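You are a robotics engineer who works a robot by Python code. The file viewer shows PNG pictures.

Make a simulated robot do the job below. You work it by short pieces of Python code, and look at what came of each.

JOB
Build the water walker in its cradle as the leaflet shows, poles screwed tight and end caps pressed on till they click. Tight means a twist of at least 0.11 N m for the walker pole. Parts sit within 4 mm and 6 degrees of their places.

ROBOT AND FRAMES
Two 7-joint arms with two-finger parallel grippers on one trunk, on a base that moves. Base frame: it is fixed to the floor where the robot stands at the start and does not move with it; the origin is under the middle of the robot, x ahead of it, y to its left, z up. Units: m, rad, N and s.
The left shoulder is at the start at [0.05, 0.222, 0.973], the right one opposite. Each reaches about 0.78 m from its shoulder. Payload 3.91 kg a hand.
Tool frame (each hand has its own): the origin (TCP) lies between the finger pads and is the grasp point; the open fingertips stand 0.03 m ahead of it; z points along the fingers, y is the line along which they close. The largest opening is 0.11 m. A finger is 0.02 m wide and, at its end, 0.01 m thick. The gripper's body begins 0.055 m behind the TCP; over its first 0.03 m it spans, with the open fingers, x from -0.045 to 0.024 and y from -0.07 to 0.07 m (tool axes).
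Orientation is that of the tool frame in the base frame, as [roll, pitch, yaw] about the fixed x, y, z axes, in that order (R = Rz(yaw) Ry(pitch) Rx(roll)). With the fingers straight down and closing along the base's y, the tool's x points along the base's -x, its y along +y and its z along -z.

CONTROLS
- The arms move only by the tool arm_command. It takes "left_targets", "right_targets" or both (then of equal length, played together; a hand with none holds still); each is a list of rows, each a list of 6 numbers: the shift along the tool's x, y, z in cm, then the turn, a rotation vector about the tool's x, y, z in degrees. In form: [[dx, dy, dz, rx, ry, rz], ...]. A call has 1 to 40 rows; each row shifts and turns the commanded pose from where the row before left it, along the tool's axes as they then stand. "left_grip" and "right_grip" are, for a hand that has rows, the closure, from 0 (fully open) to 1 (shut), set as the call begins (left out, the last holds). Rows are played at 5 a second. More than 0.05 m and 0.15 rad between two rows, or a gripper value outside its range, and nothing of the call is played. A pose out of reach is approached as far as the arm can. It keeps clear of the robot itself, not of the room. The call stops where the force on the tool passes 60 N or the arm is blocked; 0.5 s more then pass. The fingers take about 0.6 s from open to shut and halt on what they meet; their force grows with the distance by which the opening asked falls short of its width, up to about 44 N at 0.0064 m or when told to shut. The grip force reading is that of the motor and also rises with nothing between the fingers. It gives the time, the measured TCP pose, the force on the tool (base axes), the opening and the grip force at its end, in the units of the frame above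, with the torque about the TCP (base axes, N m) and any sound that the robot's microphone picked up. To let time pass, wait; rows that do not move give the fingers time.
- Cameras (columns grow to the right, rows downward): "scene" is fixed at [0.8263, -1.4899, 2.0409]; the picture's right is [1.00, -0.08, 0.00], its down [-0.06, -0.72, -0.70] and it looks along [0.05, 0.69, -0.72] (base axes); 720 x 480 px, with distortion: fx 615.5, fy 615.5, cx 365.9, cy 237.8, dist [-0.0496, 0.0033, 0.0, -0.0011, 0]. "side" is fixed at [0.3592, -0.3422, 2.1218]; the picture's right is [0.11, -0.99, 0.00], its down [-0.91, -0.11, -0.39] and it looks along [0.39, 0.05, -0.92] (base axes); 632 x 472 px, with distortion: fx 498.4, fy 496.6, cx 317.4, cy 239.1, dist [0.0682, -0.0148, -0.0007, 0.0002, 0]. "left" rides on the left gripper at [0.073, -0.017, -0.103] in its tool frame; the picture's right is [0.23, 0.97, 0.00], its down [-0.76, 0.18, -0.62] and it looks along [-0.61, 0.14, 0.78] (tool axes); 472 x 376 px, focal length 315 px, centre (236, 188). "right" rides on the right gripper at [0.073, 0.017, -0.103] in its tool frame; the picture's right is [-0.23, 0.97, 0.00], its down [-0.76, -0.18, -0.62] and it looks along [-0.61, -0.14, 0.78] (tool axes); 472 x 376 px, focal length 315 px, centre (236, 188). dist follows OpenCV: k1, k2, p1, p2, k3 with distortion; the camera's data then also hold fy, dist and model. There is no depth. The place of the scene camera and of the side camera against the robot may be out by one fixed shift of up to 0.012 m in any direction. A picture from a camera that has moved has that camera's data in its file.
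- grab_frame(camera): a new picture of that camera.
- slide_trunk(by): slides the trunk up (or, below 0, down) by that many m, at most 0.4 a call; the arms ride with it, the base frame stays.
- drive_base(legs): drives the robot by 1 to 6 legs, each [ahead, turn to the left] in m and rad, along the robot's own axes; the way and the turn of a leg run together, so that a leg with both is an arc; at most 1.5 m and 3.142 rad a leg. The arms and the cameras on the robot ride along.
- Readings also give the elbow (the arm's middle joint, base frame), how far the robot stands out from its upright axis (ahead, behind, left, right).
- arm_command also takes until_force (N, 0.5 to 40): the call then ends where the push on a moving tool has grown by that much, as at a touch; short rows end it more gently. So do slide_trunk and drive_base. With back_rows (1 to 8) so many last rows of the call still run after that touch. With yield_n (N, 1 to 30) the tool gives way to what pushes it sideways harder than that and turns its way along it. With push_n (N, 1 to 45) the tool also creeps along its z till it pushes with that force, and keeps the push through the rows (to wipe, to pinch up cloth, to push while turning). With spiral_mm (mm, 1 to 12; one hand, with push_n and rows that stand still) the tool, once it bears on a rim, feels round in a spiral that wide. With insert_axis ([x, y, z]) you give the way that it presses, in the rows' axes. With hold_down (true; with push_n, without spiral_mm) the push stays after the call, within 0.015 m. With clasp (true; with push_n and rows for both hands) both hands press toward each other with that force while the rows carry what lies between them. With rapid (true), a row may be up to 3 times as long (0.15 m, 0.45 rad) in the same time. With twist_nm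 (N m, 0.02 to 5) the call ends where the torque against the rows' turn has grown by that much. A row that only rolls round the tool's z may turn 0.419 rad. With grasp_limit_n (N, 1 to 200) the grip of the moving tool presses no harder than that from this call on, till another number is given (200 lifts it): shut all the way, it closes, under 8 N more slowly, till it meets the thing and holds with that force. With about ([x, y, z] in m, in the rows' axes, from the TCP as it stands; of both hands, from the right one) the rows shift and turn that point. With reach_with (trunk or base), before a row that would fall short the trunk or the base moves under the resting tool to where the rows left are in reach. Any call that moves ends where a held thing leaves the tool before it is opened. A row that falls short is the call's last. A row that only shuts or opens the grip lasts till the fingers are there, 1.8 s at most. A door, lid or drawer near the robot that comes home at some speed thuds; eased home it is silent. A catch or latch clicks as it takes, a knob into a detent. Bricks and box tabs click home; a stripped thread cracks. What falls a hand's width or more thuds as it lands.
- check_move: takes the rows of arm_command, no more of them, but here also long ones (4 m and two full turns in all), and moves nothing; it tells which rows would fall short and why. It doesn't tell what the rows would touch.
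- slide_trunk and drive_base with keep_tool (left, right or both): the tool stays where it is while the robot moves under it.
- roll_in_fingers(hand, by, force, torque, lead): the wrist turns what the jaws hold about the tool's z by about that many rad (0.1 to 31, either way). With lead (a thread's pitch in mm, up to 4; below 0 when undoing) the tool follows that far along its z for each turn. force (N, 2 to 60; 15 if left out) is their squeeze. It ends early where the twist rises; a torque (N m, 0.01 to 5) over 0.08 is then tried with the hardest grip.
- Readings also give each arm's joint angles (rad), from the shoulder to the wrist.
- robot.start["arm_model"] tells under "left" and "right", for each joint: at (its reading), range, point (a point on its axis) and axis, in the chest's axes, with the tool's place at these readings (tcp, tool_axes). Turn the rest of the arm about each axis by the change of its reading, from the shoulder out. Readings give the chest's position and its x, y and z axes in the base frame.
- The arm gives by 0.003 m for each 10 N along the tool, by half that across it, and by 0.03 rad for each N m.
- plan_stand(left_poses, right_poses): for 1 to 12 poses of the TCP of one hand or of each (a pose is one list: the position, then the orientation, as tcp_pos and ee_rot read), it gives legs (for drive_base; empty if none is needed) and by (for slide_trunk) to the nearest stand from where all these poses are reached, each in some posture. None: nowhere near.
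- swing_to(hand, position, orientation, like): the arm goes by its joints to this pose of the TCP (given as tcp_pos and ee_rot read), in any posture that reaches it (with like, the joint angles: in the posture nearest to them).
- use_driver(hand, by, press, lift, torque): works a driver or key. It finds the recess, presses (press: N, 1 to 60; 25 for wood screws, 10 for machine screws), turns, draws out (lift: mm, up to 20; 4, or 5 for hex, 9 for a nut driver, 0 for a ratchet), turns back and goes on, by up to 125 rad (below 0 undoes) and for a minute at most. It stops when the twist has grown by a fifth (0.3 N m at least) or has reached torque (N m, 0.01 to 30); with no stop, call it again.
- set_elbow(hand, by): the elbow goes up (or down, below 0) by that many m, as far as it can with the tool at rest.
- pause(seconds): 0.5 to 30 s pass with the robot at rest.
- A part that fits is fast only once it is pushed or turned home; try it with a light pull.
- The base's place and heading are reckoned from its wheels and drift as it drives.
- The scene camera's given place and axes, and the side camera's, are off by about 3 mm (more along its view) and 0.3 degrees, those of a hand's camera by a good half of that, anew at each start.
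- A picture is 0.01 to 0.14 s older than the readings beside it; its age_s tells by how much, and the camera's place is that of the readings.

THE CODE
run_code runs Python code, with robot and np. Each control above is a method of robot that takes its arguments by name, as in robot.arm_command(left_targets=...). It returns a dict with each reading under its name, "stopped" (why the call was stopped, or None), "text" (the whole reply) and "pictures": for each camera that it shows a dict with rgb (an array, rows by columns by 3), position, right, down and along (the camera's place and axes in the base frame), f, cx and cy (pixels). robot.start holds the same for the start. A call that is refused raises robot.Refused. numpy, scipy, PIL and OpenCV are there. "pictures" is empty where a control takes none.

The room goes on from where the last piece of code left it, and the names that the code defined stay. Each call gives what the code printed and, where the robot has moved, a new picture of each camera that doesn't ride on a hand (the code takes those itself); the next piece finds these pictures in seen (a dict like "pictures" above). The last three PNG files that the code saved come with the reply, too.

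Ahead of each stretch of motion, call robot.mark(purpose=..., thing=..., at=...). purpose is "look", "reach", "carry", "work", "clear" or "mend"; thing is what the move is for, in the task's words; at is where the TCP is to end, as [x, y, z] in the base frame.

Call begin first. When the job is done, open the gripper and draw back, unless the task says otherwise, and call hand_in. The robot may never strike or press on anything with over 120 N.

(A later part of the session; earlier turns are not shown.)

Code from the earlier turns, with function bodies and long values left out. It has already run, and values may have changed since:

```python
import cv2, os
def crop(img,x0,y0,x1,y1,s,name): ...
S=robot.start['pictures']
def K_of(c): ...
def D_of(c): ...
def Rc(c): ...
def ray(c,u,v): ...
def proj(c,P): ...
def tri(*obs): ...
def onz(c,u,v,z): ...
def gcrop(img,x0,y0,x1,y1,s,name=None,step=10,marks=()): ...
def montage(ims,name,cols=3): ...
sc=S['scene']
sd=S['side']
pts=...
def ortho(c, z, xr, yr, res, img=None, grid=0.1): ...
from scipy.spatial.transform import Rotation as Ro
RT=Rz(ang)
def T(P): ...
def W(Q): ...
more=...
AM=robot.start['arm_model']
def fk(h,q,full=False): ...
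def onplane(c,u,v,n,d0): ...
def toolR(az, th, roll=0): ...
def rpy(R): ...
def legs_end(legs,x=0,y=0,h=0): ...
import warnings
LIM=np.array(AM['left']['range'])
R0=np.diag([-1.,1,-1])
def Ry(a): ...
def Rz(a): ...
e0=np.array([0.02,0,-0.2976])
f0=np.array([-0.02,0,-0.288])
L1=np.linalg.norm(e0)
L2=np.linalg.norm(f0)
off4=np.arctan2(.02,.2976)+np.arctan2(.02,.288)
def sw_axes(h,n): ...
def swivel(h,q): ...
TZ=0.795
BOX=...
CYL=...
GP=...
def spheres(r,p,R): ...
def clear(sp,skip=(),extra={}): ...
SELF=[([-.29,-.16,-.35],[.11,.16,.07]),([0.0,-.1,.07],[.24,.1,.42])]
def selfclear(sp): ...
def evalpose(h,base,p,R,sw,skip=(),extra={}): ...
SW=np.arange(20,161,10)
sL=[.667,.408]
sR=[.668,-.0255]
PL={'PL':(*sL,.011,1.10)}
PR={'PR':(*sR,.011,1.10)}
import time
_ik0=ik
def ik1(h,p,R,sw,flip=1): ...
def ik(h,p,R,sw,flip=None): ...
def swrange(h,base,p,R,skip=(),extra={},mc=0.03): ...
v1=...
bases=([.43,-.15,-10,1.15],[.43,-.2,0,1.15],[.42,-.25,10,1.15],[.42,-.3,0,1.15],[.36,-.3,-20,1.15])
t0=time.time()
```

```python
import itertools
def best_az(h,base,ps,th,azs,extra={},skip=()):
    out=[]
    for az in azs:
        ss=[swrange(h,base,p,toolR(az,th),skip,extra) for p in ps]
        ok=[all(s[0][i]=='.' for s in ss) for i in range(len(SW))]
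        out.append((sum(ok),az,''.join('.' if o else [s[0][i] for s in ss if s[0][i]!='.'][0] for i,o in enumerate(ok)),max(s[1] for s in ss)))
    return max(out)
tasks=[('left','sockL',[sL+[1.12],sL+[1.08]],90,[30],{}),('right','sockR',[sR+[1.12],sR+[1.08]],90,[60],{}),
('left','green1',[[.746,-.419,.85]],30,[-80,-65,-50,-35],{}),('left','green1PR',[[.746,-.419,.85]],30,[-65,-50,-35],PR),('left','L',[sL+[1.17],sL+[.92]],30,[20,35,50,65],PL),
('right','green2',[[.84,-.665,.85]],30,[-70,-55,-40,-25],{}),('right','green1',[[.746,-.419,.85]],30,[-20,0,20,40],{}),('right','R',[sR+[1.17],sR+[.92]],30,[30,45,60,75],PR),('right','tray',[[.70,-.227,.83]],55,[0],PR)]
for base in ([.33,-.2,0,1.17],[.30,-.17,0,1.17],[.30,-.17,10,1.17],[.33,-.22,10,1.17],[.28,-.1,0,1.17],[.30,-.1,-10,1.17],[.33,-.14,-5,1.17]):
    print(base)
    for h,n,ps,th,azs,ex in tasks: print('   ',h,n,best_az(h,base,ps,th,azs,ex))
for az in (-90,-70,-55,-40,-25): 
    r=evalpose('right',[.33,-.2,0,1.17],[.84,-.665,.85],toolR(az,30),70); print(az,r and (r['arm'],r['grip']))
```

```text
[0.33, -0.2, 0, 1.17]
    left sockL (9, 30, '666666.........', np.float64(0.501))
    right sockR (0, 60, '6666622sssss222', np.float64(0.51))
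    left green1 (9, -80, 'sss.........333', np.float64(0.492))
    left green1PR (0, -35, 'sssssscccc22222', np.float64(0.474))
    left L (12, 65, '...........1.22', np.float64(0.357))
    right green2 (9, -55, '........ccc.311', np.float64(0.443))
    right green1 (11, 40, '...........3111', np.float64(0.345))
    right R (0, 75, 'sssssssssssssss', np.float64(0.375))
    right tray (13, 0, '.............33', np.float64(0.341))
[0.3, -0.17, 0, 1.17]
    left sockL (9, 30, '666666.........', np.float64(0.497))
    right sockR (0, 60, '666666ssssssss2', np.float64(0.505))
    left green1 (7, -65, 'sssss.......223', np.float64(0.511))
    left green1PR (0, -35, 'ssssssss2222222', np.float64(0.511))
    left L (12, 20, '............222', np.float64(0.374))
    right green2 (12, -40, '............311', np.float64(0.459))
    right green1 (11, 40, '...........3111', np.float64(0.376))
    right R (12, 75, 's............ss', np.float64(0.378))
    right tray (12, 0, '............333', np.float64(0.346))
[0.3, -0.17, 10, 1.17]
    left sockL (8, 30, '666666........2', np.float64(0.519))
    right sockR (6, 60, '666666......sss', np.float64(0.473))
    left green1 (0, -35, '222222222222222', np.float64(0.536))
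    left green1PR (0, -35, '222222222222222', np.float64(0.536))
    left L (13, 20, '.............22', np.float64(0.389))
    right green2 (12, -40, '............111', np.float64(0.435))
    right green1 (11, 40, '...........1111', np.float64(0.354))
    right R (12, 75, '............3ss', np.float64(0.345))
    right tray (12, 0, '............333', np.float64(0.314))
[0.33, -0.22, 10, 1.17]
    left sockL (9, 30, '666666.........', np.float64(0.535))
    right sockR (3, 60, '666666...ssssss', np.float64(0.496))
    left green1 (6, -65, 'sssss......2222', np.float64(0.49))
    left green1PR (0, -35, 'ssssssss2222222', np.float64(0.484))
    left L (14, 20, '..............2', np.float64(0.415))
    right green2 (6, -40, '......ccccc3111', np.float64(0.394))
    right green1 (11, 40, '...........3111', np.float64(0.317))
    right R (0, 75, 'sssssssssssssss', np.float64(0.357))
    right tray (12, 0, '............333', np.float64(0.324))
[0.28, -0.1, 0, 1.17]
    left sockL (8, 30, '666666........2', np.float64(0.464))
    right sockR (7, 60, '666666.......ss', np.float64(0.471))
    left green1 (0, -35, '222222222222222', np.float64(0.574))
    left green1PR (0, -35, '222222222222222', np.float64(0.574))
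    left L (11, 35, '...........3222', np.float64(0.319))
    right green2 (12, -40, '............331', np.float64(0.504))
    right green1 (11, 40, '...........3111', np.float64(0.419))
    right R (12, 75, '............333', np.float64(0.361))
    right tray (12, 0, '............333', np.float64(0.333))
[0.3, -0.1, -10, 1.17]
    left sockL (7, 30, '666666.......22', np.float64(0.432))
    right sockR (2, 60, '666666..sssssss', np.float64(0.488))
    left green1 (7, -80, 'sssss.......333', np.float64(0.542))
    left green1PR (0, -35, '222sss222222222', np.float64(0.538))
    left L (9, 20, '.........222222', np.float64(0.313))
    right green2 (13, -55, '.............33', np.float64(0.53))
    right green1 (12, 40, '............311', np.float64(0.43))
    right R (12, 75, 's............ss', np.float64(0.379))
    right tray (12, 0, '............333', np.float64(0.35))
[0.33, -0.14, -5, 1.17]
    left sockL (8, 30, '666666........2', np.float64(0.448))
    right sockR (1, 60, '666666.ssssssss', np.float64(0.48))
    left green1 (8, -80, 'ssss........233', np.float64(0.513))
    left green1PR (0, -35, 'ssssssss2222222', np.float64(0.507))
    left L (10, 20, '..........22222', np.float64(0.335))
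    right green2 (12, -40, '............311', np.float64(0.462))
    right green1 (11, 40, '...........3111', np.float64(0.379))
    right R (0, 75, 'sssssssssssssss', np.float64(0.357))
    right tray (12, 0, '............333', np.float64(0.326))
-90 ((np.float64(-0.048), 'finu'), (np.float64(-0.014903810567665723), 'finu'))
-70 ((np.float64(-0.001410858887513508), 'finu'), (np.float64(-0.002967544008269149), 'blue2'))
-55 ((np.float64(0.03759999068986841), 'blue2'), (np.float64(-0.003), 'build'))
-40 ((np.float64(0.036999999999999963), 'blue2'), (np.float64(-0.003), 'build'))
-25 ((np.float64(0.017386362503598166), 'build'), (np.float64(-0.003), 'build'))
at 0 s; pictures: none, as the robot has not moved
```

```python
from scipy.optimize import least_squares
from scipy.spatial.transform import Slerp
XF={'R':RT.copy(),'t':np.zeros(3)}   # table frame -> readings' frame
def O(p): return XF['R']@np.array(p,float)+XF['t']
def TF(p): return XF['R'].T@(np.array(p,float)-XF['t'])
ST=dict(robot.start);LOG=[]
def upd(r):
    for k,v in r.items():
        if k!='pictures': ST[k]=v
    LOG.append({k:v for k,v in r.items() if k!='pictures'});return r
def poseO(h): return np.array(ST[h+'_tcp_pos'],float),Ro.from_euler('xyz',ST[h+'_ee_rot']).as_matrix()
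def pose(h):
    p,R=poseO(h);return TF(p),XF['R'].T@R
def basepose():
    c=TF(ST['chest position']);ax=XF['R'].T@np.array(ST['chest axes'][0]);return [c[0],c[1],np.degrees(np.arctan2(ax[1],ax[0])),c[2]]
def show(hs=('left','right')):
    print('t',ST['t'],'stopped',ST.get('stopped'),'base',np.round(basepose(),4))
    for h in hs:
        p,R=pose(h);q=np.array(ST[h+'_joint angles'])
        print(' ',h,'p',p,'z',R[:,2],'x',R[:,0],'\n    F',ST[h+'_contact_force'],'M',ST[h+'_moment'],'w',ST[h+'_grip_width'],ST[h+'_grasp_force'],'q',q,'sw %.0f'%swivel(h,q),'elbow',TF(ST[h+'_elbow']).round(3))
def extra_text(r):
    known=('left_','right_','t:','trunk travel','robot x','stands out','chest ')
    for l in r['text'].split('\n'):
        if not l.startswith(known): print('  >>',l)
def mark(purpose,thing,p): robot.mark(purpose=purpose,thing=thing,at=[round(float(x),4) for x in O(p)])
goal=W([.32,-.14,0])
f=lambda x:np.array(legs_end([[.05,x[0]],[x[1],np.radians(-40)-x[0]]])[:2])-goal[:2]
x=least_squares(f,[-.6,.3]).x;legs=[[.05,x[0]],[x[1],np.radians(-40)-x[0]]];print(legs)
mark('reach','walker pole',[.977,-.16,1.04])
r=upd(robot.slide_trunk(by=0.22));print(r['text'])
r=upd(robot.drive_base(legs=[[float(a),float(b)] for a,b in legs]));extra_text(r);show();print(r['pictures'].keys())
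g=robot.grab_frame(camera='left');print(g.keys(),g['text'])
g2=robot.grab_frame(camera='right')
montage([gcrop(g['pictures']['left']['rgb'],0,0,472,376,1.7,step=40),gcrop(g2['pictures']['right']['rgb'],0,0,472,376,1.7,step=40)],'a.png',2)
```

```text
[[0.05, np.float64(-0.5723814973435737)], [np.float64(0.3027309677607311), np.float64(-0.1257502034541581)]]
t: 3.3
left_tcp_pos: [0.2884, 0.1824, 1.3433]
left_ee_rot: [-3.138, -0.001, -3.139]
left_contact_force: [0.4, -0.2, -0.3]
left_moment: [0.02, 0.02, 0.0]
left_grip_width: 0.1099
left_grasp_force: 0.0
left_joint angles: [2.628, 0.731, -1.707, 1.698, -0.672, 2.009, -2.018]
left_elbow: [0.1692, 0.4063, 1.3965]
right_tcp_pos: [0.3885, -0.1074, 1.3137]
right_ee_rot: [-3.141, -0.001, 3.139]
right_contact_force: [-1.1, -1.4, -0.8]
right_moment: [-0.02, -0.01, -0.02]
right_grip_width: 0.11
right_grasp_force: 0.0
right_joint angles: [2.26, 0.443, -1.492, 1.401, -0.97, 2.009, -2.018]
right_elbow: [0.2629, -0.3335, 1.3742]
trunk travel left (down, up): [-0.435, 0.048]
robot x, y, heading: [0.0019, 0.0005, 0.002]
stands out: [0.434, 0.293, 0.472, 0.396]
chest position: [0.0008, 0.0001, 1.1916]
chest axes: [[1.0, 0.0, -0.0001], [0.0, 1.0, 0.0], [0.0001, 0.0, 1.0]]
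t 7.3 stopped None base [  0.325   -0.1438 -30.1122   1.1922]
  left p [ 0.6669 -0.1314  1.3428] z [-0.0009 -0.0036 -1.    ] x [-0.8653  0.5013 -0.001 ] 
    F [0.1, 0.5, 0.2] M [-0.01, -0.02, 0.01] w 0.1099 0.1 q [ 2.628  0.731 -1.705  1.696 -0.672  2.009 -2.018] sw 103 elbow [0.674 0.124 1.398]
  right p [ 0.6075 -0.4333  1.3131] z [-0.002   0.0005 -1.    ] x [-0.8648  0.5021  0.002 ] 
    F [0.4, -0.6, 0.7] M [-0.01, -0.01, -0.01] w 0.11 0.1 q [ 2.26   0.442 -1.491  1.4   -0.972  2.011 -2.018] sw 98 elbow [ 0.389 -0.563  1.372]
dict_keys([])
dict_keys(['stopped', 'text', 'taken', 'pictures']) taken
at 7 s; pictures: scene, side, a.png
```

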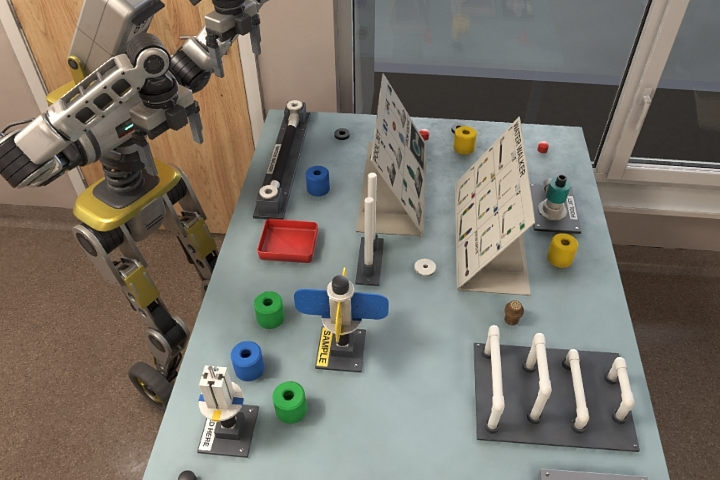

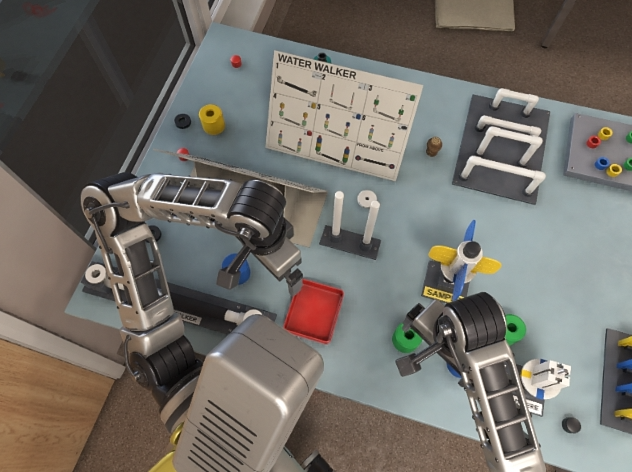

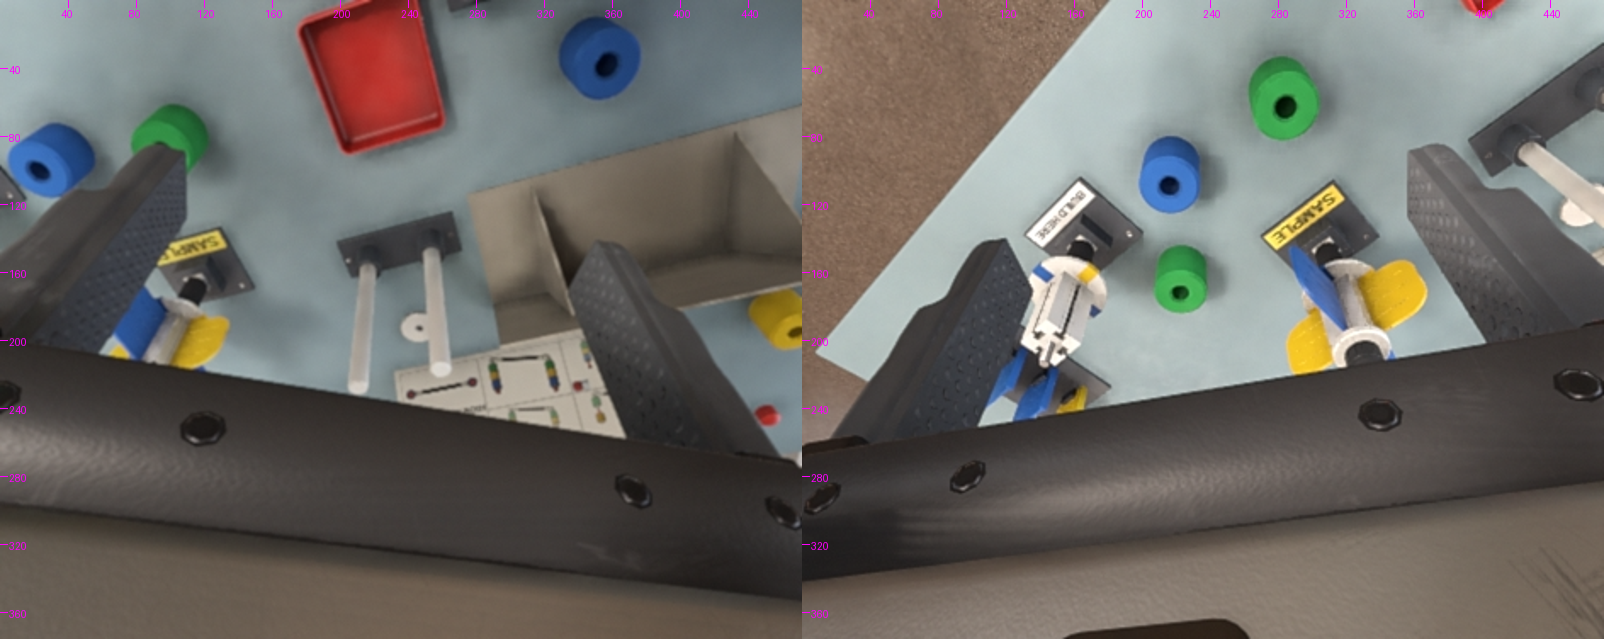

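```python
PIC={'sc':sc,'sd':sd,'L0':S['left'],'R0':S['right'],'L1':g['pictures']['left'],'R1':g2['pictures']['right']}
LM={k:T(tri((sc,*a),(sd,*b))[0]) for k,(a,b) in {**pts,**more}.items()}
print('corner',TF(onz(PIC['R1'],8,207,TZ)),TF(onz(PIC['R1'],36,224,TZ)),TF(onz(PIC['R1'],180,0,TZ)))
for n in ('L1','R1'):
    c=PIC[n];gcrop(c['rgb'],0,0,472,280,3.3,n+'.png',step=20,marks=proj(c,[O(p) for p in LM.values()]))
for h,n in (('left','L1'),('right','R1')):
    p,R=poseO(h);c=PIC[n];print(R.T@(c['position']-p),Rc(c)@R)
```

```text
corner [ 0.5466 -1.2074  0.795 ] [ 0.6265 -1.2151  0.795 ] [ 0.5488 -0.5103  0.795 ]
[ 0.074  -0.0176 -0.1039] [[ 0.2269  0.974  -0.0036]
 [-0.7624  0.1752 -0.623 ]
 [-0.606   0.1442  0.7822]]
[ 0.0722  0.0165 -0.1038] [[-0.2268  0.9739 -0.0007]
 [-0.7607 -0.1776 -0.6243]
 [-0.6082 -0.1411  0.7811]]
at 7 s; pictures: L1.png, R1.png
```

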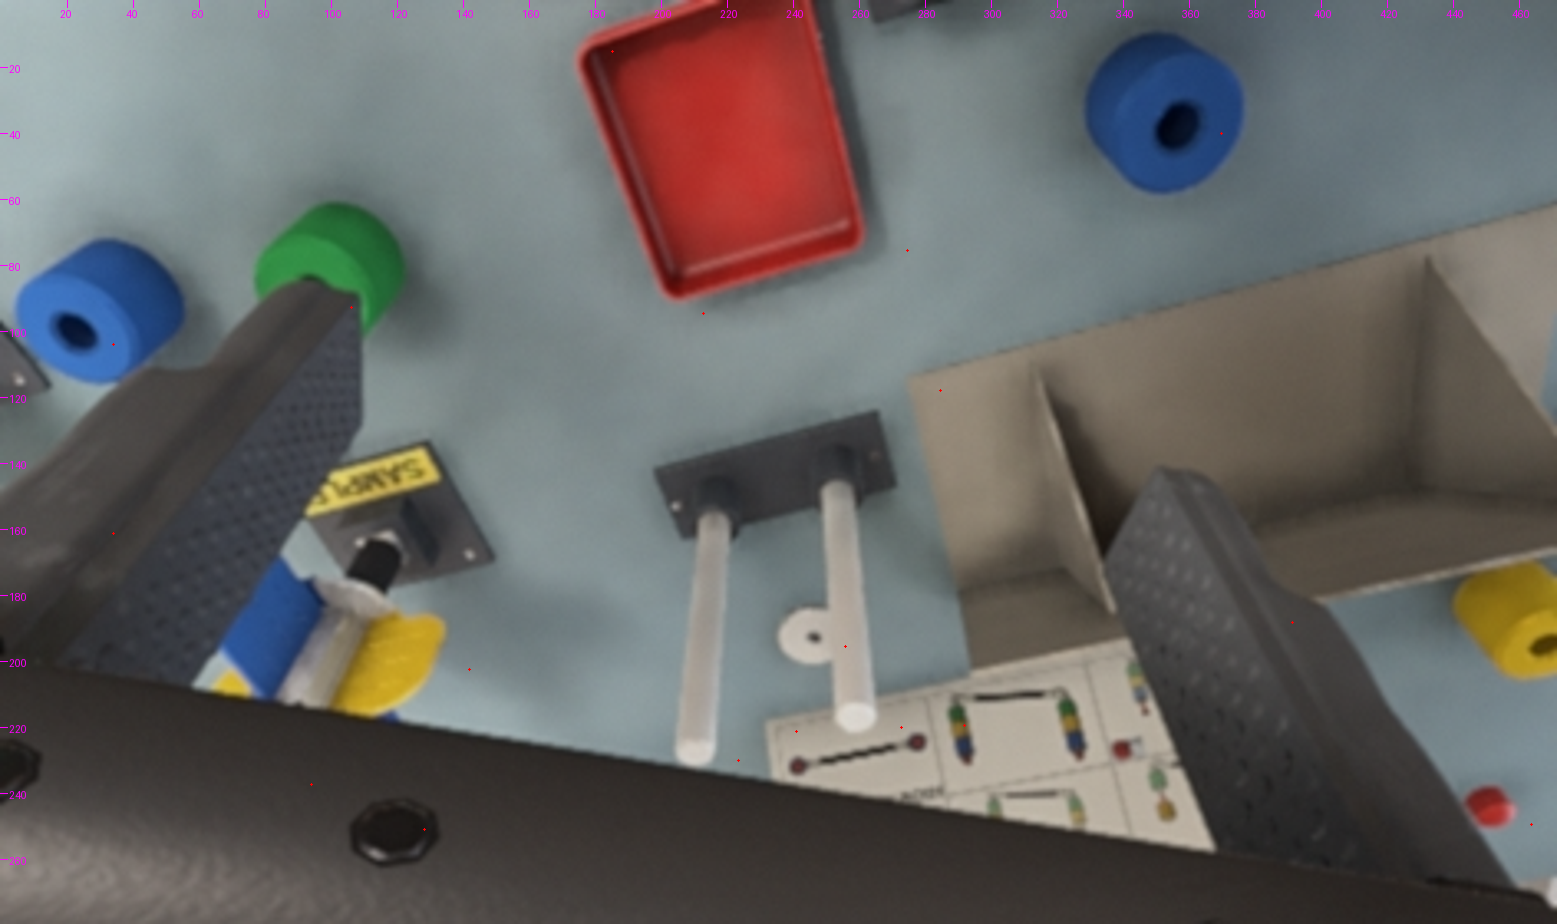

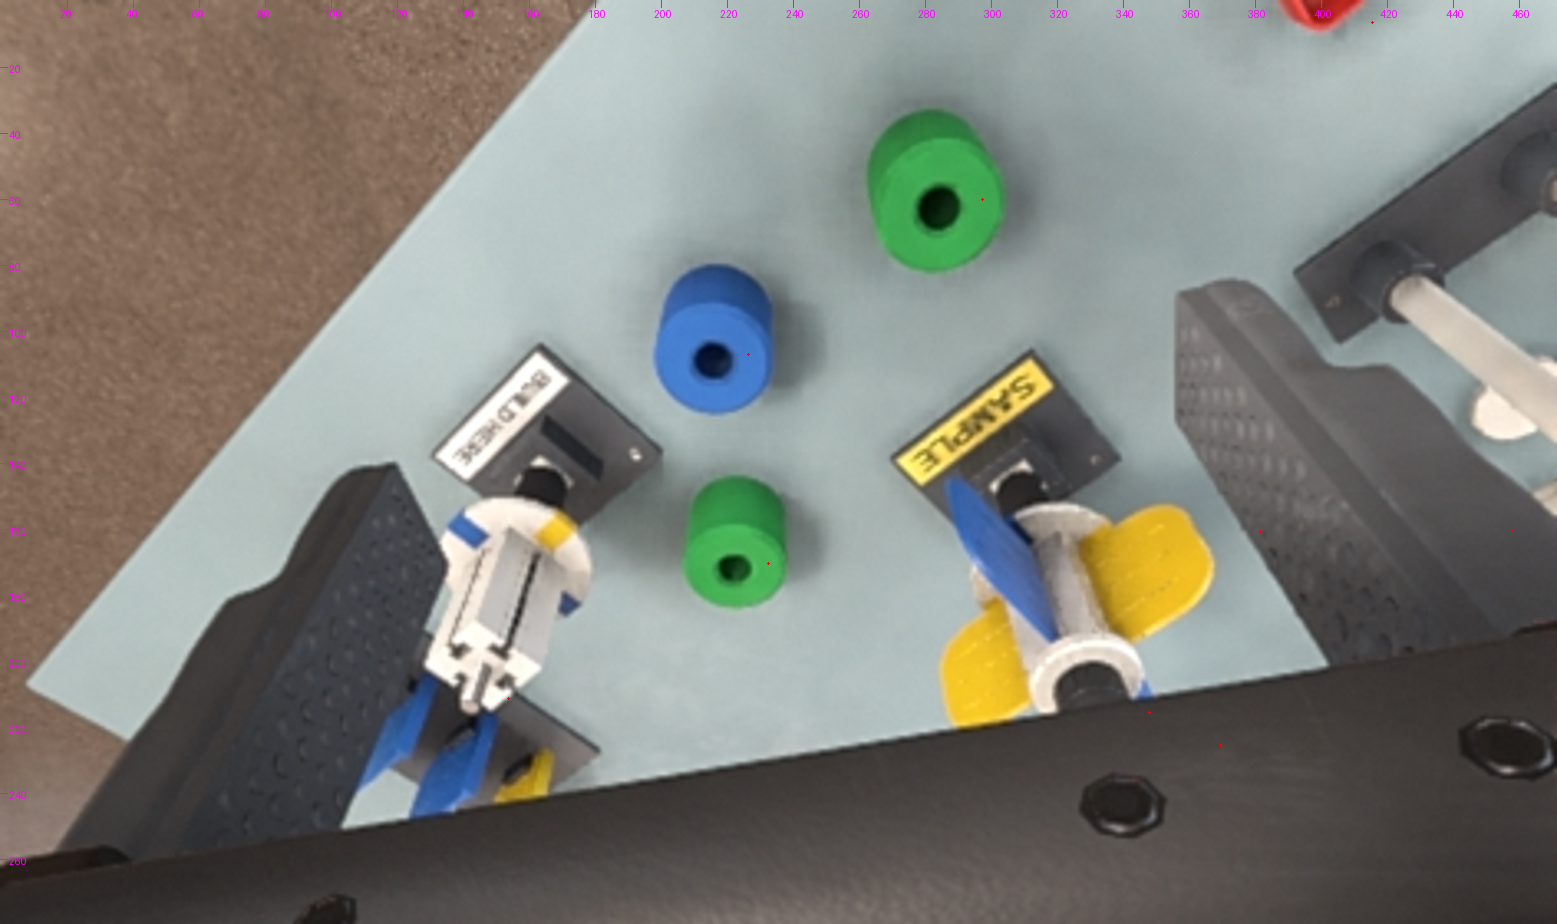

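```python
OBS=[]
def ob(pic,**kw):
    for k,v in kw.items(): OBS.append((pic,k,np.array(v,float)))
ob('sc',sockL=(293.9,104.4),sockR=(268.0,190.9),pole1=(371.9,175.0),pole2=(368.6,199.4),blue1=(316.7,172.3),blue2=(245,353.2),green1=(267.3,301.8),green2=(287.9,394.9),yel1=(465.4,131.5),wash1=(341.6,132.4),cap2=(542.9,144),white=(424.8,266),
   WWbotR=(457,289),PJbaseR=(356.5,231),cap1=(424.5,131.5),wash2=(458,127.5),pjnoz=(561.5,177.5),cNL=(268.5,109),cFL=(581.5,126.5),WWtopL=(519,117),WWtopR=(534,224))
ob('sd',sockL=(95.2,273.2),sockR=(252.8,319.1),pole1=(338.9,194.5),pole2=(374.9,204.1),blue1=(234.3,264.8),blue2=(466.4,360),green1=(408.9,334.2),green2=(511.4,327),yel1=(209.5,112.9),wash1=(150.9,233.3),cap2=(235.2,58.5),white=(366.7,198),
   WWbotR=(395,180),PJbaseR=(309.5,246),cap1=(182.5,151.5),wash2=(182,120),pjnoz=(321.5,55),cNL=(65,311),cFL=(213,22),WWtopL=(274,50.5),WWtopR=(422.5,85))
ob('L1',blue1=(356.3,37.6),blue2=(22.3,100),pole1=(258.8,216.7),pole2=(210.2,227.4),white=(246.3,192.4),PJbaseR=(274.5,114.2),WWbotR=(231.6,218.2),yel1=(468.5,194.6),cap2=(453.5,245.8),sampNL=(129,133),sampFL=(149.6,169.3))
ob('R1',green1=(283.9,62.4),blue2=(215.5,108.8),green2=(222.1,171.6),sampNL=(312.2,105.5),sampFL=(339.5,138.6),cNR=(7.5,207))
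ob('R0',sockR=(246.2,217.6))
ob('L0',cNL=(285.5,222.5))
PSTAND={'L0':0,'R0':0,'L1':1,'R1':1}
GROUPZ={'table':['WWbotR','PJbaseR','cNL','cFL','cNR'],'float':['blue1','blue2','green1','green2','yel1','yel2'],'pole':['pole1','pole2'],'sock':['sockL','sockR'],'cap':['cap1','cap2'],'wash':['wash1','wash2'],'plate':['sampNL','sampFL']}
def rv(v): return cv2.Rodrigues(np.array(v,float))[0]
def fastproj(c,q):
    x=q[...,0]/q[...,2];y=q[...,1]/q[...,2]
    if 'dist' in c:
        k1,k2,p1,p2,k3=c['dist'];r2=x*x+y*y;s=1+k1*r2+k2*r2*r2
        x,y=x*s+2*p1*x*y+p2*(r2+2*x*x),y*s+p1*(r2+2*y*y)+2*p2*x*y
    return np.stack([c['f']*x+c['cx'],c.get('fy',c['f'])*y+c['cy']],-1)
SOL={}
LM.update(cNL=np.array([.563,.477,TZ]),cFL=np.array([1.649,.475,TZ]),cNR=np.array([.563,-1.19,TZ]),sampNL=np.array([.87,-.44,.8]),sampFL=np.array([.98,-.44,.8]))
def standXF(s,P):
    a=P['st%d'%s];return RT@Rz(a[2]),np.array([a[0],a[1],P['dz'][0]])
def camT(n,P):
    c=PIC[n];Rm=Rc(c);U,_,Vt=np.linalg.svd(Rm);Rm=U@Vt;pos=np.array(c['position'],float)
    if n in('sc','sd'): e=P['cam'+n];R_,t_=RT,np.zeros(3)
    else: e=P['cam'+n[0]]+P.get('n'+n,0);R_,t_=standXF(PSTAND[n],P)
    pos=pos+Rm.T@e[:3];Rm=rv(e[3:])@Rm
    return R_.T@(pos-t_),Rm@R_
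def BA(verbose=True):
    P0={};sig={}
    def add(k,v,s=None): 
        P0[k]=np.array(SOL.get(k,v),float)
        if s is not None: sig[k]=np.array(s,float)
    for k in('sc','sd'): add('cam'+k,np.zeros(6),[.003,.003,.006]+[.005]*3)
    for k in 'LR': add('cam'+k,np.zeros(6),[.0015,.0015,.003]+[.003]*3)
    add('dz',[0],[.008])
    pics=sorted({o[0] for o in OBS})
    for n in pics:
        if n in PSTAND: add('n'+n,np.zeros(6),[.0006]*3+[.0015]*3);add('st%d'%PSTAND[n],np.zeros(3),[.008,.008,.002] if PSTAND[n]==0 else [.5,.5,.3])
    for k in {o[1] for o in OBS}: add('P'+k,LM[k])
    keys=list(P0);ix=np.cumsum([0]+[len(P0[k]) for k in keys])
    un=lambda x:{k:x[ix[i]:ix[i+1]] for i,k in enumerate(keys)}
    by={n:[o for o in OBS if o[0]==n] for n in pics}
    def res(x,rep=False):
        P=un(x);out=[]
        for n in pics:
            pos,Rm=camT(n,P);q=(np.array([P['P'+o[1]] for o in by[n]])-pos)@Rm.T
            e=fastproj(PIC[n],q)-np.array([o[2] for o in by[n]]);out.append(e.ravel()/0.45)
            if rep: print(n,'rms %.2f'%np.sqrt((e**2).mean()),[(o[1],d.round(1).tolist()) for o,d in zip(by[n],e) if abs(d).max()>0.9])
        for k,s in sig.items(): out.append(P[k]/s)
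        for gname,gk in GROUPZ.items():
            z=np.array([P['P'+k][2] for k in gk if 'P'+k in P])
            if len(z)>1: out.append((z-z.mean())/(.0012 if gname=='table' else .0003))
        return np.concatenate(out)
    s=least_squares(res,np.concatenate([P0[k] for k in keys]),loss='soft_l1',f_scale=2,x_scale=0.003,max_nfev=40)
    SOL.update(un(s.x))
    for k in keys:
        if k[0]=='P': LM[k[1:]]=SOL[k]
    if verbose:
        res(s.x,True)
        for k in sorted(keys):
            if k[0]!='n' and (verbose is True or k[0]!='P' or k[1:] in verbose): print(k,SOL[k])
def setstand(s):
    global STAND
    STAND=s;XF['R'],XF['t']=standXF(s,SOL)
BA();setstand(1);print(basepose())
```

```text
L0 rms 0.02 []
L1 rms 0.16 []
R0 rms 0.04 []
R1 rms 0.07 []
sc rms 0.16 []
sd rms 0.19 []
PPJbaseR [ 0.9303 -0.0987  0.7809]
PWWbotR [ 1.216  -0.2865  0.7814]
PWWtopL [1.3648 0.1339 1.0405]
PWWtopR [ 1.3672 -0.2866  1.0383]
Pblue1 [0.7945 0.071  0.8464]
Pblue2 [ 0.7252 -0.5741  0.8464]
PcFL [1.6526 0.4779 0.7807]
PcNL [0.5572 0.477  0.7811]
PcNR [ 0.5615 -1.2159  0.781 ]
Pcap1 [1.1116 0.3658 0.8018]
Pcap2 [1.502  0.3378 0.8018]
Pgreen1 [ 0.7458 -0.4236  0.8464]
Pgreen2 [ 0.8413 -0.6692  0.8463]
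Ppjnoz [1.4988 0.0348 0.916 ]
Ppole1 [ 0.9781 -0.1629  1.0493]
Ppole2 [ 0.9785 -0.2527  1.0494]
PsampFL [ 0.9888 -0.4397  0.7814]
PsampNL [ 0.879  -0.4399  0.7814]
PsockL [0.665  0.4132 0.8498]
PsockR [ 0.6665 -0.0283  0.8498]
Pwash1 [0.8333 0.3503 0.7902]
Pwash2 [1.226  0.4174 0.7902]
Pwhite [ 1.1287 -0.2191  0.7873]
Pyel1 [1.2425 0.3186 0.8464]
camL [ 0.0004 -0.0001  0.0013  0.0009 -0.0007  0.0006]
camR [-0.0001  0.0003 -0.0006  0.0006  0.0006  0.0004]
camsc [-0.0007 -0.0001 -0.      0.0053 -0.0019 -0.0013]
camsd [ 0.0014  0.0003  0.0004  0.0041 -0.0009  0.0041]
dz [-0.0007]
st0 [-0.0055 -0.01   -0.0005]
st1 [-0.0068 -0.0086 -0.0094]
[np.float64(0.331430545552013), np.float64(-0.1310451241697107), np.float64(-29.573945378056564), np.float64(1.1929148113805814)]
at 7 s; pictures: none, as the robot has not moved
```

```python
TZ=0.781
for k,(lo,hi) in BOX.items():
    if k not in('wall','frame','handle','win','winh'): lo[2]-=.014;hi[2]-=(.014 if k in('table','cradle') else .008)
for k in CYL:
    u,v,r_,z=CYL[k];CYL[k]=(*LM[k][:2],r_,LM[k][2]) if k in LM and k!='sample' else (u,v,r_,z-.012)
def path(p0,R0_,wps,v=0.04,w=0.125,rnd=2):
    Ps=[np.array(p0,float)];Rs=[R0_]
    for p,R in wps: Ps.append(np.array(p,float));Rs.append(Rs[-1] if R is None else R)
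    dur=[max(np.linalg.norm(Ps[i+1]-Ps[i])/v,Ro.from_matrix(Rs[i].T@Rs[i+1]).magnitude()/w,1e-3) for i in range(len(wps))]
    tt=np.r_[0,np.cumsum(dur)];n=max(1,int(np.ceil(tt[-1]-1e-6)));ts=np.linspace(0,tt[-1],n+1).clip(0,tt[-1])
    P=np.stack([np.interp(ts,tt,np.array(Ps)[:,i]) for i in range(3)],1)
    Q=Slerp(tt,Ro.from_matrix(np.array(Rs)))(ts).as_quat()
    for i in range(1,len(Q)):
        if Q[i]@Q[i-1]<0:Q[i]*=-1
    X=np.hstack([P,Q])
    for _ in range(rnd):
        X=np.vstack([X[:1],X,X[-1:]]);X=(X[1:]+X[:-1])/2
    return X[:,:3],Ro.from_quat(X[:,3:]).as_matrix()
def rows_of(P,Rs):
    return [[round(float(x),4) for x in np.r_[Rs[i].T@(P[i+1]-P[i])*100,np.degrees(Ro.from_matrix(Rs[i].T@Rs[i+1]).as_rotvec())]] for i in range(len(P)-1)]
def plan(h,wps,v=0.04,w=0.125,rnd=2,skip=(),check=True,sws=None,start=None):
    P,Rs=path(*(start or pose(h)),wps,v,w,rnd);rows=rows_of(P,Rs)
    if check:
        s0=swivel(h,np.array(ST[h+'_joint angles']));b=basepose()
        for sw in (sws or (s0-25,s0,s0+25)):
            ev=[(i,evalpose(h,b,p,R,sw,skip)) for i,(p,R) in enumerate(zip(P,Rs))];bad=[i for i,e in ev if e is None];ev=[(i,e) for i,e in ev if e]
            fm=lambda t:'%.3f %s @%d'%t
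            print('  sw %.0f'%sw,'arm',fm(min((*e['arm'],i) for i,e in ev)),'| grip',fm(min((*e['grip'],i) for i,e in ev)),'| self %.3f'%min(e['self'] for i,e in ev),'mg %.2f @%d'%min((e['mg'],i) for i,e in ev),'Dmax %.3f'%max(e['D'] for i,e in ev),'qend',ev[-1][1]['q'].round(2),'unreach',bad)
        for k in range(0,1):
            rr=rows if len(rows)<=40 else rows_of(P[np.r_[0:len(P)-1:2,len(P)-1]],Rs[np.r_[0:len(P)-1:2,len(P)-1]])
            print('  n',len(rows),'check:',robot.check_move(**{h+'_targets':rr})['text'].replace('\n',' | '))
    return rows
def run(h,rows,grip=None,quiet=False,**kw):
    n=int(np.ceil(len(rows)/40));m=int(np.ceil(len(rows)/n))
    for k in range(0,len(rows),m):
        a={h+'_targets':rows[k:k+m]}
        if grip is not None: a[h+'_grip']=float(grip)
        r=upd(robot.arm_command(**a,**kw));extra_text(r)
        if r['stopped']: break
    if not quiet: show([h])
    return r
def gw(width): return float(np.clip(1-width/0.11,0,1))
PST={}
def snap(h,name,marks=True,s=3,save=True):
    c=robot.grab_frame(camera=h)['pictures'][h]
    c=dict(c);ims=[c['rgb'].astype(float)]+[robot.grab_frame(camera=h)['pictures'][h]['rgb'].astype(float) for _ in range(2)]
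    c['rgb']=np.mean(ims[1:],0);PIC[name]=c;PSTAND[name]=STAND;PST[name]=dict(ST)
    if save: gcrop(c['rgb'],0,0,472,280,s,name+'.png',step=20,marks=[uv for k,uv in vis(name).items()] if marks else ())
    return c
def pj(n,P):
    pos,Rm=camT(n,SOL);return fastproj(PIC[n],(np.array(P,float)-pos)@Rm.T)
def rayT(n,uv):
    c=PIC[n];pos,Rm=camT(n,SOL);p=cv2.undistortPoints(np.array(uv,float).reshape(-1,1,2),K_of(c),D_of(c))[:,0]
    d=np.c_[p,np.ones(len(p))]@Rm;return pos,d/np.linalg.norm(d,axis=1)[:,None]
def bz(n,uv,z):
    o,d=rayT(n,uv);return (o+d*((z-o[2])/d[:,2])[:,None]).squeeze()
def vis(n):
    pos,Rm=camT(n,SOL);out={}
    for k,P in LM.items():
        if 'P'+k in SOL and ((P-pos)@Rm.T)[2]>0.02:
            uv=pj(n,P)
            if 0<=uv[0]<472 and 0<=uv[1]<280: out[k]=uv.round(1)
    return out
p1=LM['pole1']
rows=plan('left',[([.88,-.17,1.21],toolR(205,90)),([p1[0],p1[1],1.13],toolR(235,90))])
```

```text
sw 78 arm 0.188 PJ5 @14 | grip 0.125 PJ5 @14 | self 0.025 mg -0.23 @0 Dmax 0.548 qend [ 1.72  0.55 -1.37  0.87 -1.65  1.87 -1.34] unreach []
  sw 103 arm 0.207 PJ5 @14 | grip 0.125 PJ5 @14 | self 0.025 mg -0.00 @0 Dmax 0.548 qend [ 1.93  0.54 -1.88  0.87 -1.26  1.68 -1.36] unreach []
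  sw 128 arm 0.218 PJ5 @14 | grip 0.125 PJ5 @14 | self 0.025 mg 0.02 @2 Dmax 0.548 qend [ 2.11  0.44 -2.36  0.87 -0.87  1.52 -1.45] unreach []
  n 14 check: every row is in reach
at 7 s; pictures: scene, side
```

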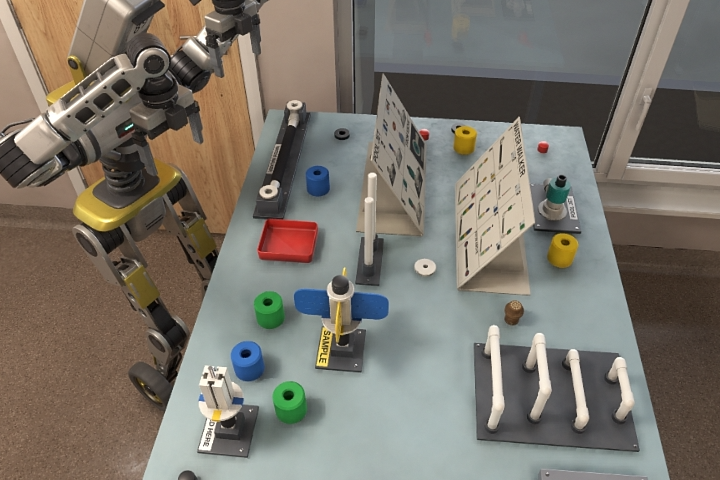

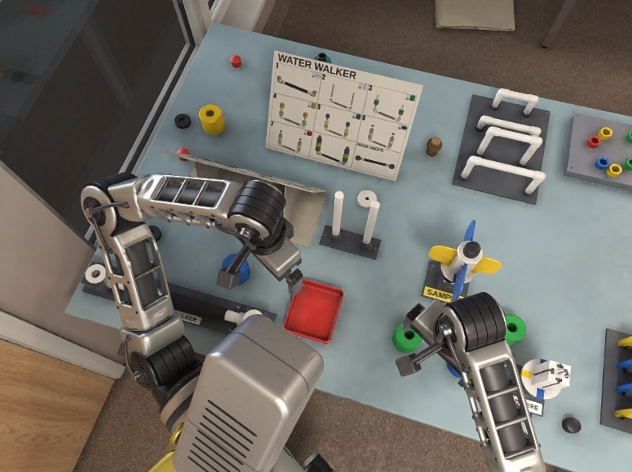

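```python
mark('reach','walker pole',[p1[0],p1[1],1.045])
r=run('left',rows,grip=gw(0.05));print(r['pictures'].keys())
snap('left','L2');print(vis('L2'))
```

```text
>> left joints allow a turn about the tool's z of: [1.571, -4.363]
t 10.5 stopped None base [  0.3316  -0.1313 -29.5739   1.1928]
  left p [ 0.9788 -0.1613  1.1294] z [ 0.0005 -0.0003 -1.    ] x [-0.5715 -0.8206 -0.    ] 
    F [-0.1, -0.1, -0.6] M [-0.01, -0.01, 0.02] w 0.0499 0.1 q [ 2.03   0.503 -2.133  0.874 -1.061  1.592 -1.401] sw 116 elbow [0.763 0.026 1.302]
dict_keys([])
{'pole1': array([234.5,  92. ]), 'blue1': array([419.7, 139.7]), 'wash1': array([392. , 241.6]), 'white': array([107.3,  14.5]), 'PJbaseR': array([286. ,  45.4])}
at 11 s; pictures: scene, side, L2.png
```

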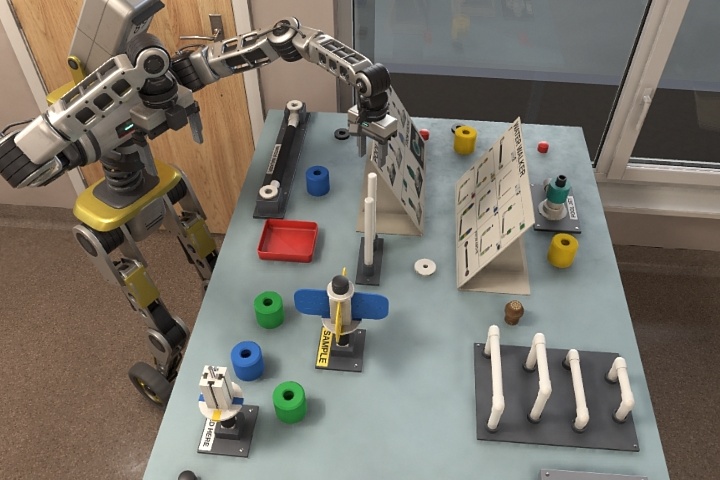

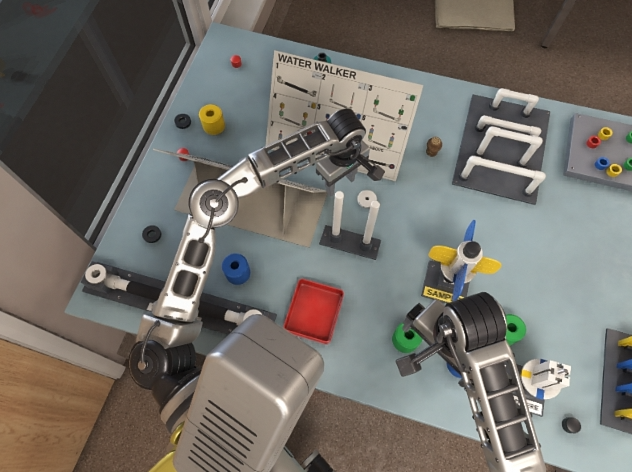

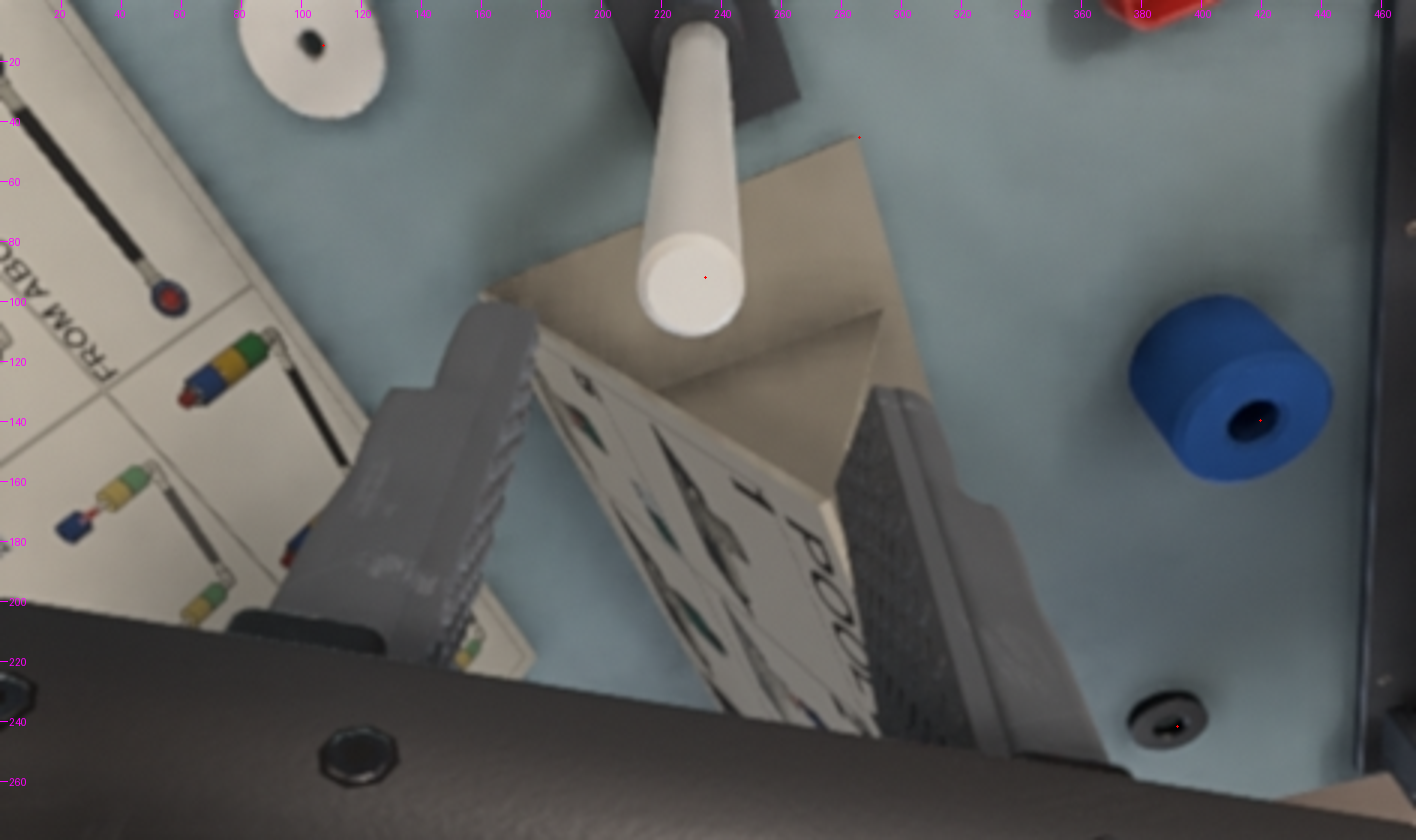

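```python
from scipy.ndimage import map_coordinates,gaussian_filter1d
def samp(img,uv): return np.stack([map_coordinates(img[...,k].astype(float),[uv[...,1],uv[...,0]],order=1,mode='nearest') for k in range(3)],-1)
def circ(n,uv0,z,r0,win=3.0,arcs=None,sign=0,fixr=False,iters=3,pjf=None,c0=None):
    pf=pjf or (lambda P:pj(n,P))
    img=PIC[n]['rgb'];c=np.array(c0,float) if c0 is not None else bz(n,uv0,z)[:2];r=r0
    a=np.radians(np.arange(0,360,4.))
    if arcs is not None: a=np.concatenate([np.radians(np.arange(lo,hi,3.)) for lo,hi in arcs])
    e=np.c_[np.cos(a),np.sin(a)]
    for it in range(iters):
        P=lambda rr:np.concatenate([c+e[:,None,:]*rr[...,None],np.full(rr.shape+(1,),z)],-1)
        ppm=np.linalg.norm(pf(P(np.full((len(a),1),r+.001)))-pf(P(np.full((len(a),1),r))),axis=-1)[:,0]*1000
        w=win if it==0 else max(1.5,win/(it+1));s=np.arange(-w,w+.01,.1);rr=r+s[None,:]/ppm[:,None]
        v=samp(img,pf(P(rr)));g=gaussian_filter1d(v,5,axis=1,order=1,mode='nearest')
        m=np.linalg.norm(g,axis=-1) if sign==0 else sign*g.sum(-1)
        j=m.argmax(1);wt=m.max(1).clip(0);wt=np.minimum(wt/(np.median(wt)+1e-9),1)
        Q=c+e*rr[np.arange(len(a)),j][:,None]
        s_=least_squares(lambda x:(np.linalg.norm(Q-x[:2],axis=1)-(r0 if fixr else x[2]))*ppm*wt,[c[0],c[1],r],loss='cauchy',f_scale=.4,x_scale=.001)
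        c=s_.x[:2];r=r0 if fixr else s_.x[2]
    uv=pf(np.r_[c,z]);E=pf(np.c_[Q,np.full(len(Q),z)])
    return dict(c=np.r_[c,z],r=r,uv=uv,E=E,rms=float(np.median(np.abs(s_.fun))),n=n)
def showfit(f,s=None):
    E=f['E'];x0,y0=(E.min(0)-12).astype(int);x1,y1=(E.max(0)+12).astype(int)
    return gcrop(PIC[f['n']]['rgb'],x0,y0,x1,y1,s or 380/max(x1-x0,y1-y0),marks=list(E)+[f['uv']],step=20)
def obc(n,k,r0,uv0=None,**kw):
    f=circ(n,pj(n,LM[k]) if uv0 is None else uv0,LM[k][2],r0,**kw)
    OBS[:]=[o for o in OBS if not(o[0]==n and o[1]==k)];ob(n,**{k:f['uv']});print(n,k,'c',f['c'],'r %.4f rms %.2f'%(f['r'],f['rms']),f['uv']);return f
fs=[obc('L2','pole1',.0105,(229.7,94.6),sign=-1),obc('L2','blue1',.012,(417.3,139.7),sign=1),obc('L2','white',.028,(103,14),sign=-1),obc('L1','blue1',.012,sign=1),obc('L1','pole1',.0105,sign=-1,win=2),obc('L1','pole2',.0105,sign=-1,win=2)]
ob('L2',PJbaseR=(284.5,45),wash1=(389.5,241.2))
montage([showfit(f) for f in fs],'a.png',3)
BA(['pole1','pole2','sockL','blue1','cNL']);setstand(1)
p1=LM['pole1'];print(pose('left')[0])
```

```text
L2 pole1 c [ 0.9814 -0.1623  1.0493] r 0.0107 rms 0.10 [229.8042  94.8696]
L2 blue1 c [0.7977 0.0704 0.8464] r 0.0111 rms 0.09 [417.2173 140.1184]
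L2 white c [ 1.1327 -0.2212  0.7873] r 0.0293 rms 0.10 [103.6734  14.0828]
L1 blue1 c [0.7952 0.0713 0.8464] r 0.0113 rms 0.09 [356.5279  37.8683]
L1 pole1 c [ 0.9783 -0.1627  1.0493] r 0.0108 rms 0.17 [258.9673 216.8127]
L1 pole2 c [ 0.9803 -0.2534  1.0494] r 0.0107 rms 0.27 [210.1263 227.9318]
L0 rms 0.03 []
L1 rms 0.17 []
L2 rms 0.12 []
R0 rms 0.06 []
R1 rms 0.08 []
sc rms 0.18 []
sd rms 0.21 []
Pblue1 [0.7954 0.0714 0.8454]
PcNL [0.5579 0.4777 0.7804]
Ppole1 [ 0.979  -0.1623  1.0487]
Ppole2 [ 0.9794 -0.2528  1.0488]
PsockL [0.6657 0.4139 0.8488]
camL [ 0.0012 -0.0005  0.0014  0.0039 -0.001   0.0006]
camR [ 0.0004  0.0007 -0.0006  0.0016 -0.0003 -0.0002]
camsc [-0.0005 -0.0001 -0.0012  0.0056 -0.0024 -0.0011]
camsd [ 0.001   0.0004  0.0001  0.0036 -0.0012  0.0041]
dz [0.0008]
st0 [-0.0053 -0.0093 -0.0005]
st1 [-0.0053 -0.0081 -0.01  ]
[ 0.9775 -0.1614  1.1279]
at 11 s; pictures: a.png
```

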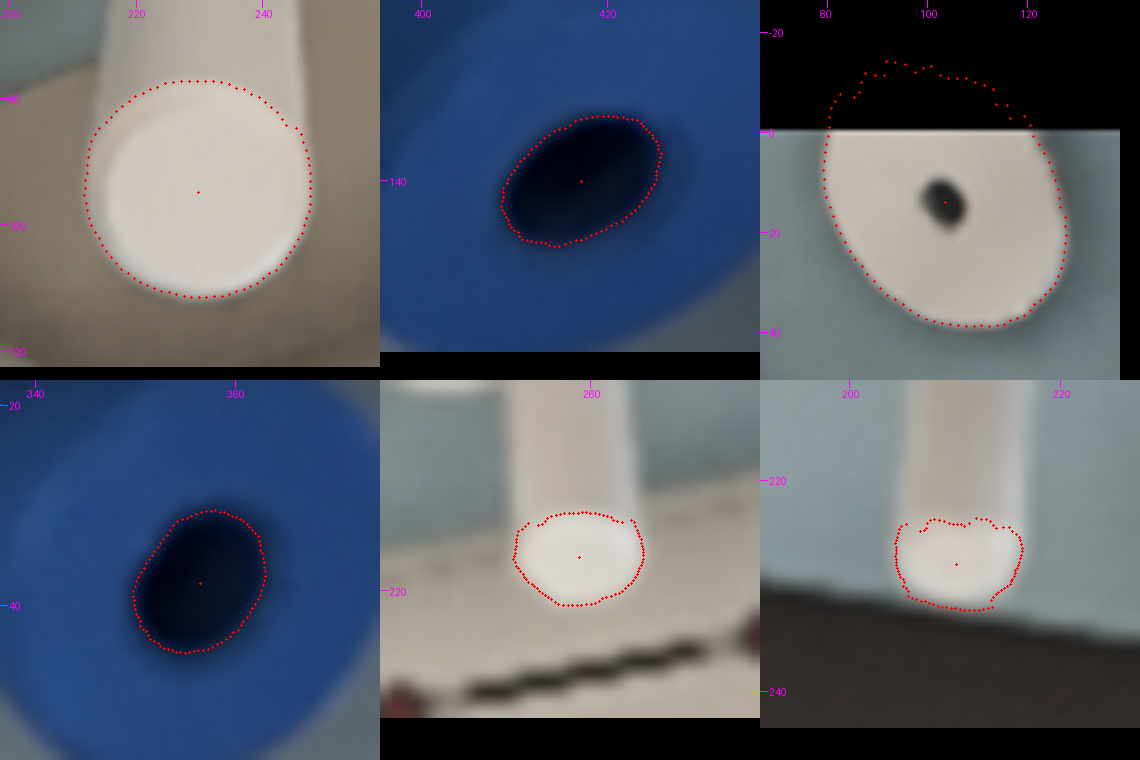

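```python
def mount(h):
    ps=[];Rs=[]
    for n,st in PST.items():
        if n[0]==h[0].upper():
            c=PIC[n];R=Ro.from_euler('xyz',st[h+'_ee_rot']).as_matrix();ps.append(R.T@(c['position']-np.array(st[h+'_tcp_pos'])));Rs.append(Rc(c)@R)
    s=1 if h=='left' else -1
    nom=np.array([.073,-s*.017,-.103])
    return (np.sum(ps,0)+5*nom)/(len(ps)+5),Ro.from_matrix(np.array(Rs)).mean().as_matrix(),np.array(ps)
PST['L0']=PST['R0']=robot.start;PST['L1']=PST['R1']=LOG[1]
def toolT(n):
    h='left' if n[0]=='L' else 'right';mp,mR,_=mount(h)
    P=dict(SOL);P['cam'+n[0]]=np.zeros(6);pos,Rm=camT(n,P);R=Rm.T@mR
    return pos-R@mp,R
def pjtool(h,Q):
    mp,mR,_=mount(h);e=SOL['cam'+h[0].upper()];pos=mp+mR.T@e[:3];Rm=rv(e[3:])@mR
    return fastproj(PIC[h[0].upper()+'0'],(np.array(Q,float)-pos)@Rm.T)
print(toolT('L2'))
rows=plan('left',[([p1[0],p1[1],1.086],toolR(290,90))],start=toolT('L2'),sws=[116])
r=run('left',rows)
snap('left','L3',save=False);print(vis('L3'))
F=[[x,y,z] for x in(-.01,.01) for y in(-.025,.025) for z in (.03,0)]
gcrop(PIC['L3']['rgb'],0,0,472,280,3,'a.png',step=20,marks=list(vis('L3').values())+list(pjtool('left',F)))
```

```text
(array([ 0.977 , -0.1611,  1.1282]), array([[-0.5716, -0.8205,  0.0018],
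       [-0.8205,  0.5716, -0.001 ],
       [-0.0002, -0.0021, -1.    ]]))
  sw 116 arm 0.175 PJ5 @10 | grip 0.081 PJ5 @10 | self 0.082 mg 0.41 @0 Dmax 0.546 qend [ 1.97  0.53 -2.13  0.93 -1.1   1.51 -0.42] unreach []
  n 10 check: every row is in reach
  >> left joints allow a turn about the tool's z of: [2.618, -3.491]
t 12.9 stopped None base [  0.3303  -0.1318 -29.5385   1.1915]
  left p [ 0.9779 -0.1649  1.0873] z [-0.0029  0.0032 -1.    ] x [ 0.3432 -0.9392 -0.004 ] 
    F [-0.3, 0.3, 0.2] M [-0.02, 0.0, -0.01] w 0.0499 0.1 q [ 1.974  0.524 -2.147  0.93  -1.077  1.508 -0.419] sw 117 elbow [0.765 0.028 1.284]
{'sockR': array([353.7, 228.8]), 'pole1': array([229.2, 126.6]), 'blue1': array([249.7, 233. ]), 'PJbaseR': array([237.5,  84.1]), 'cap1': array([ 16.5, 242.7])}
at 13 s; pictures: scene, side, a.png
```

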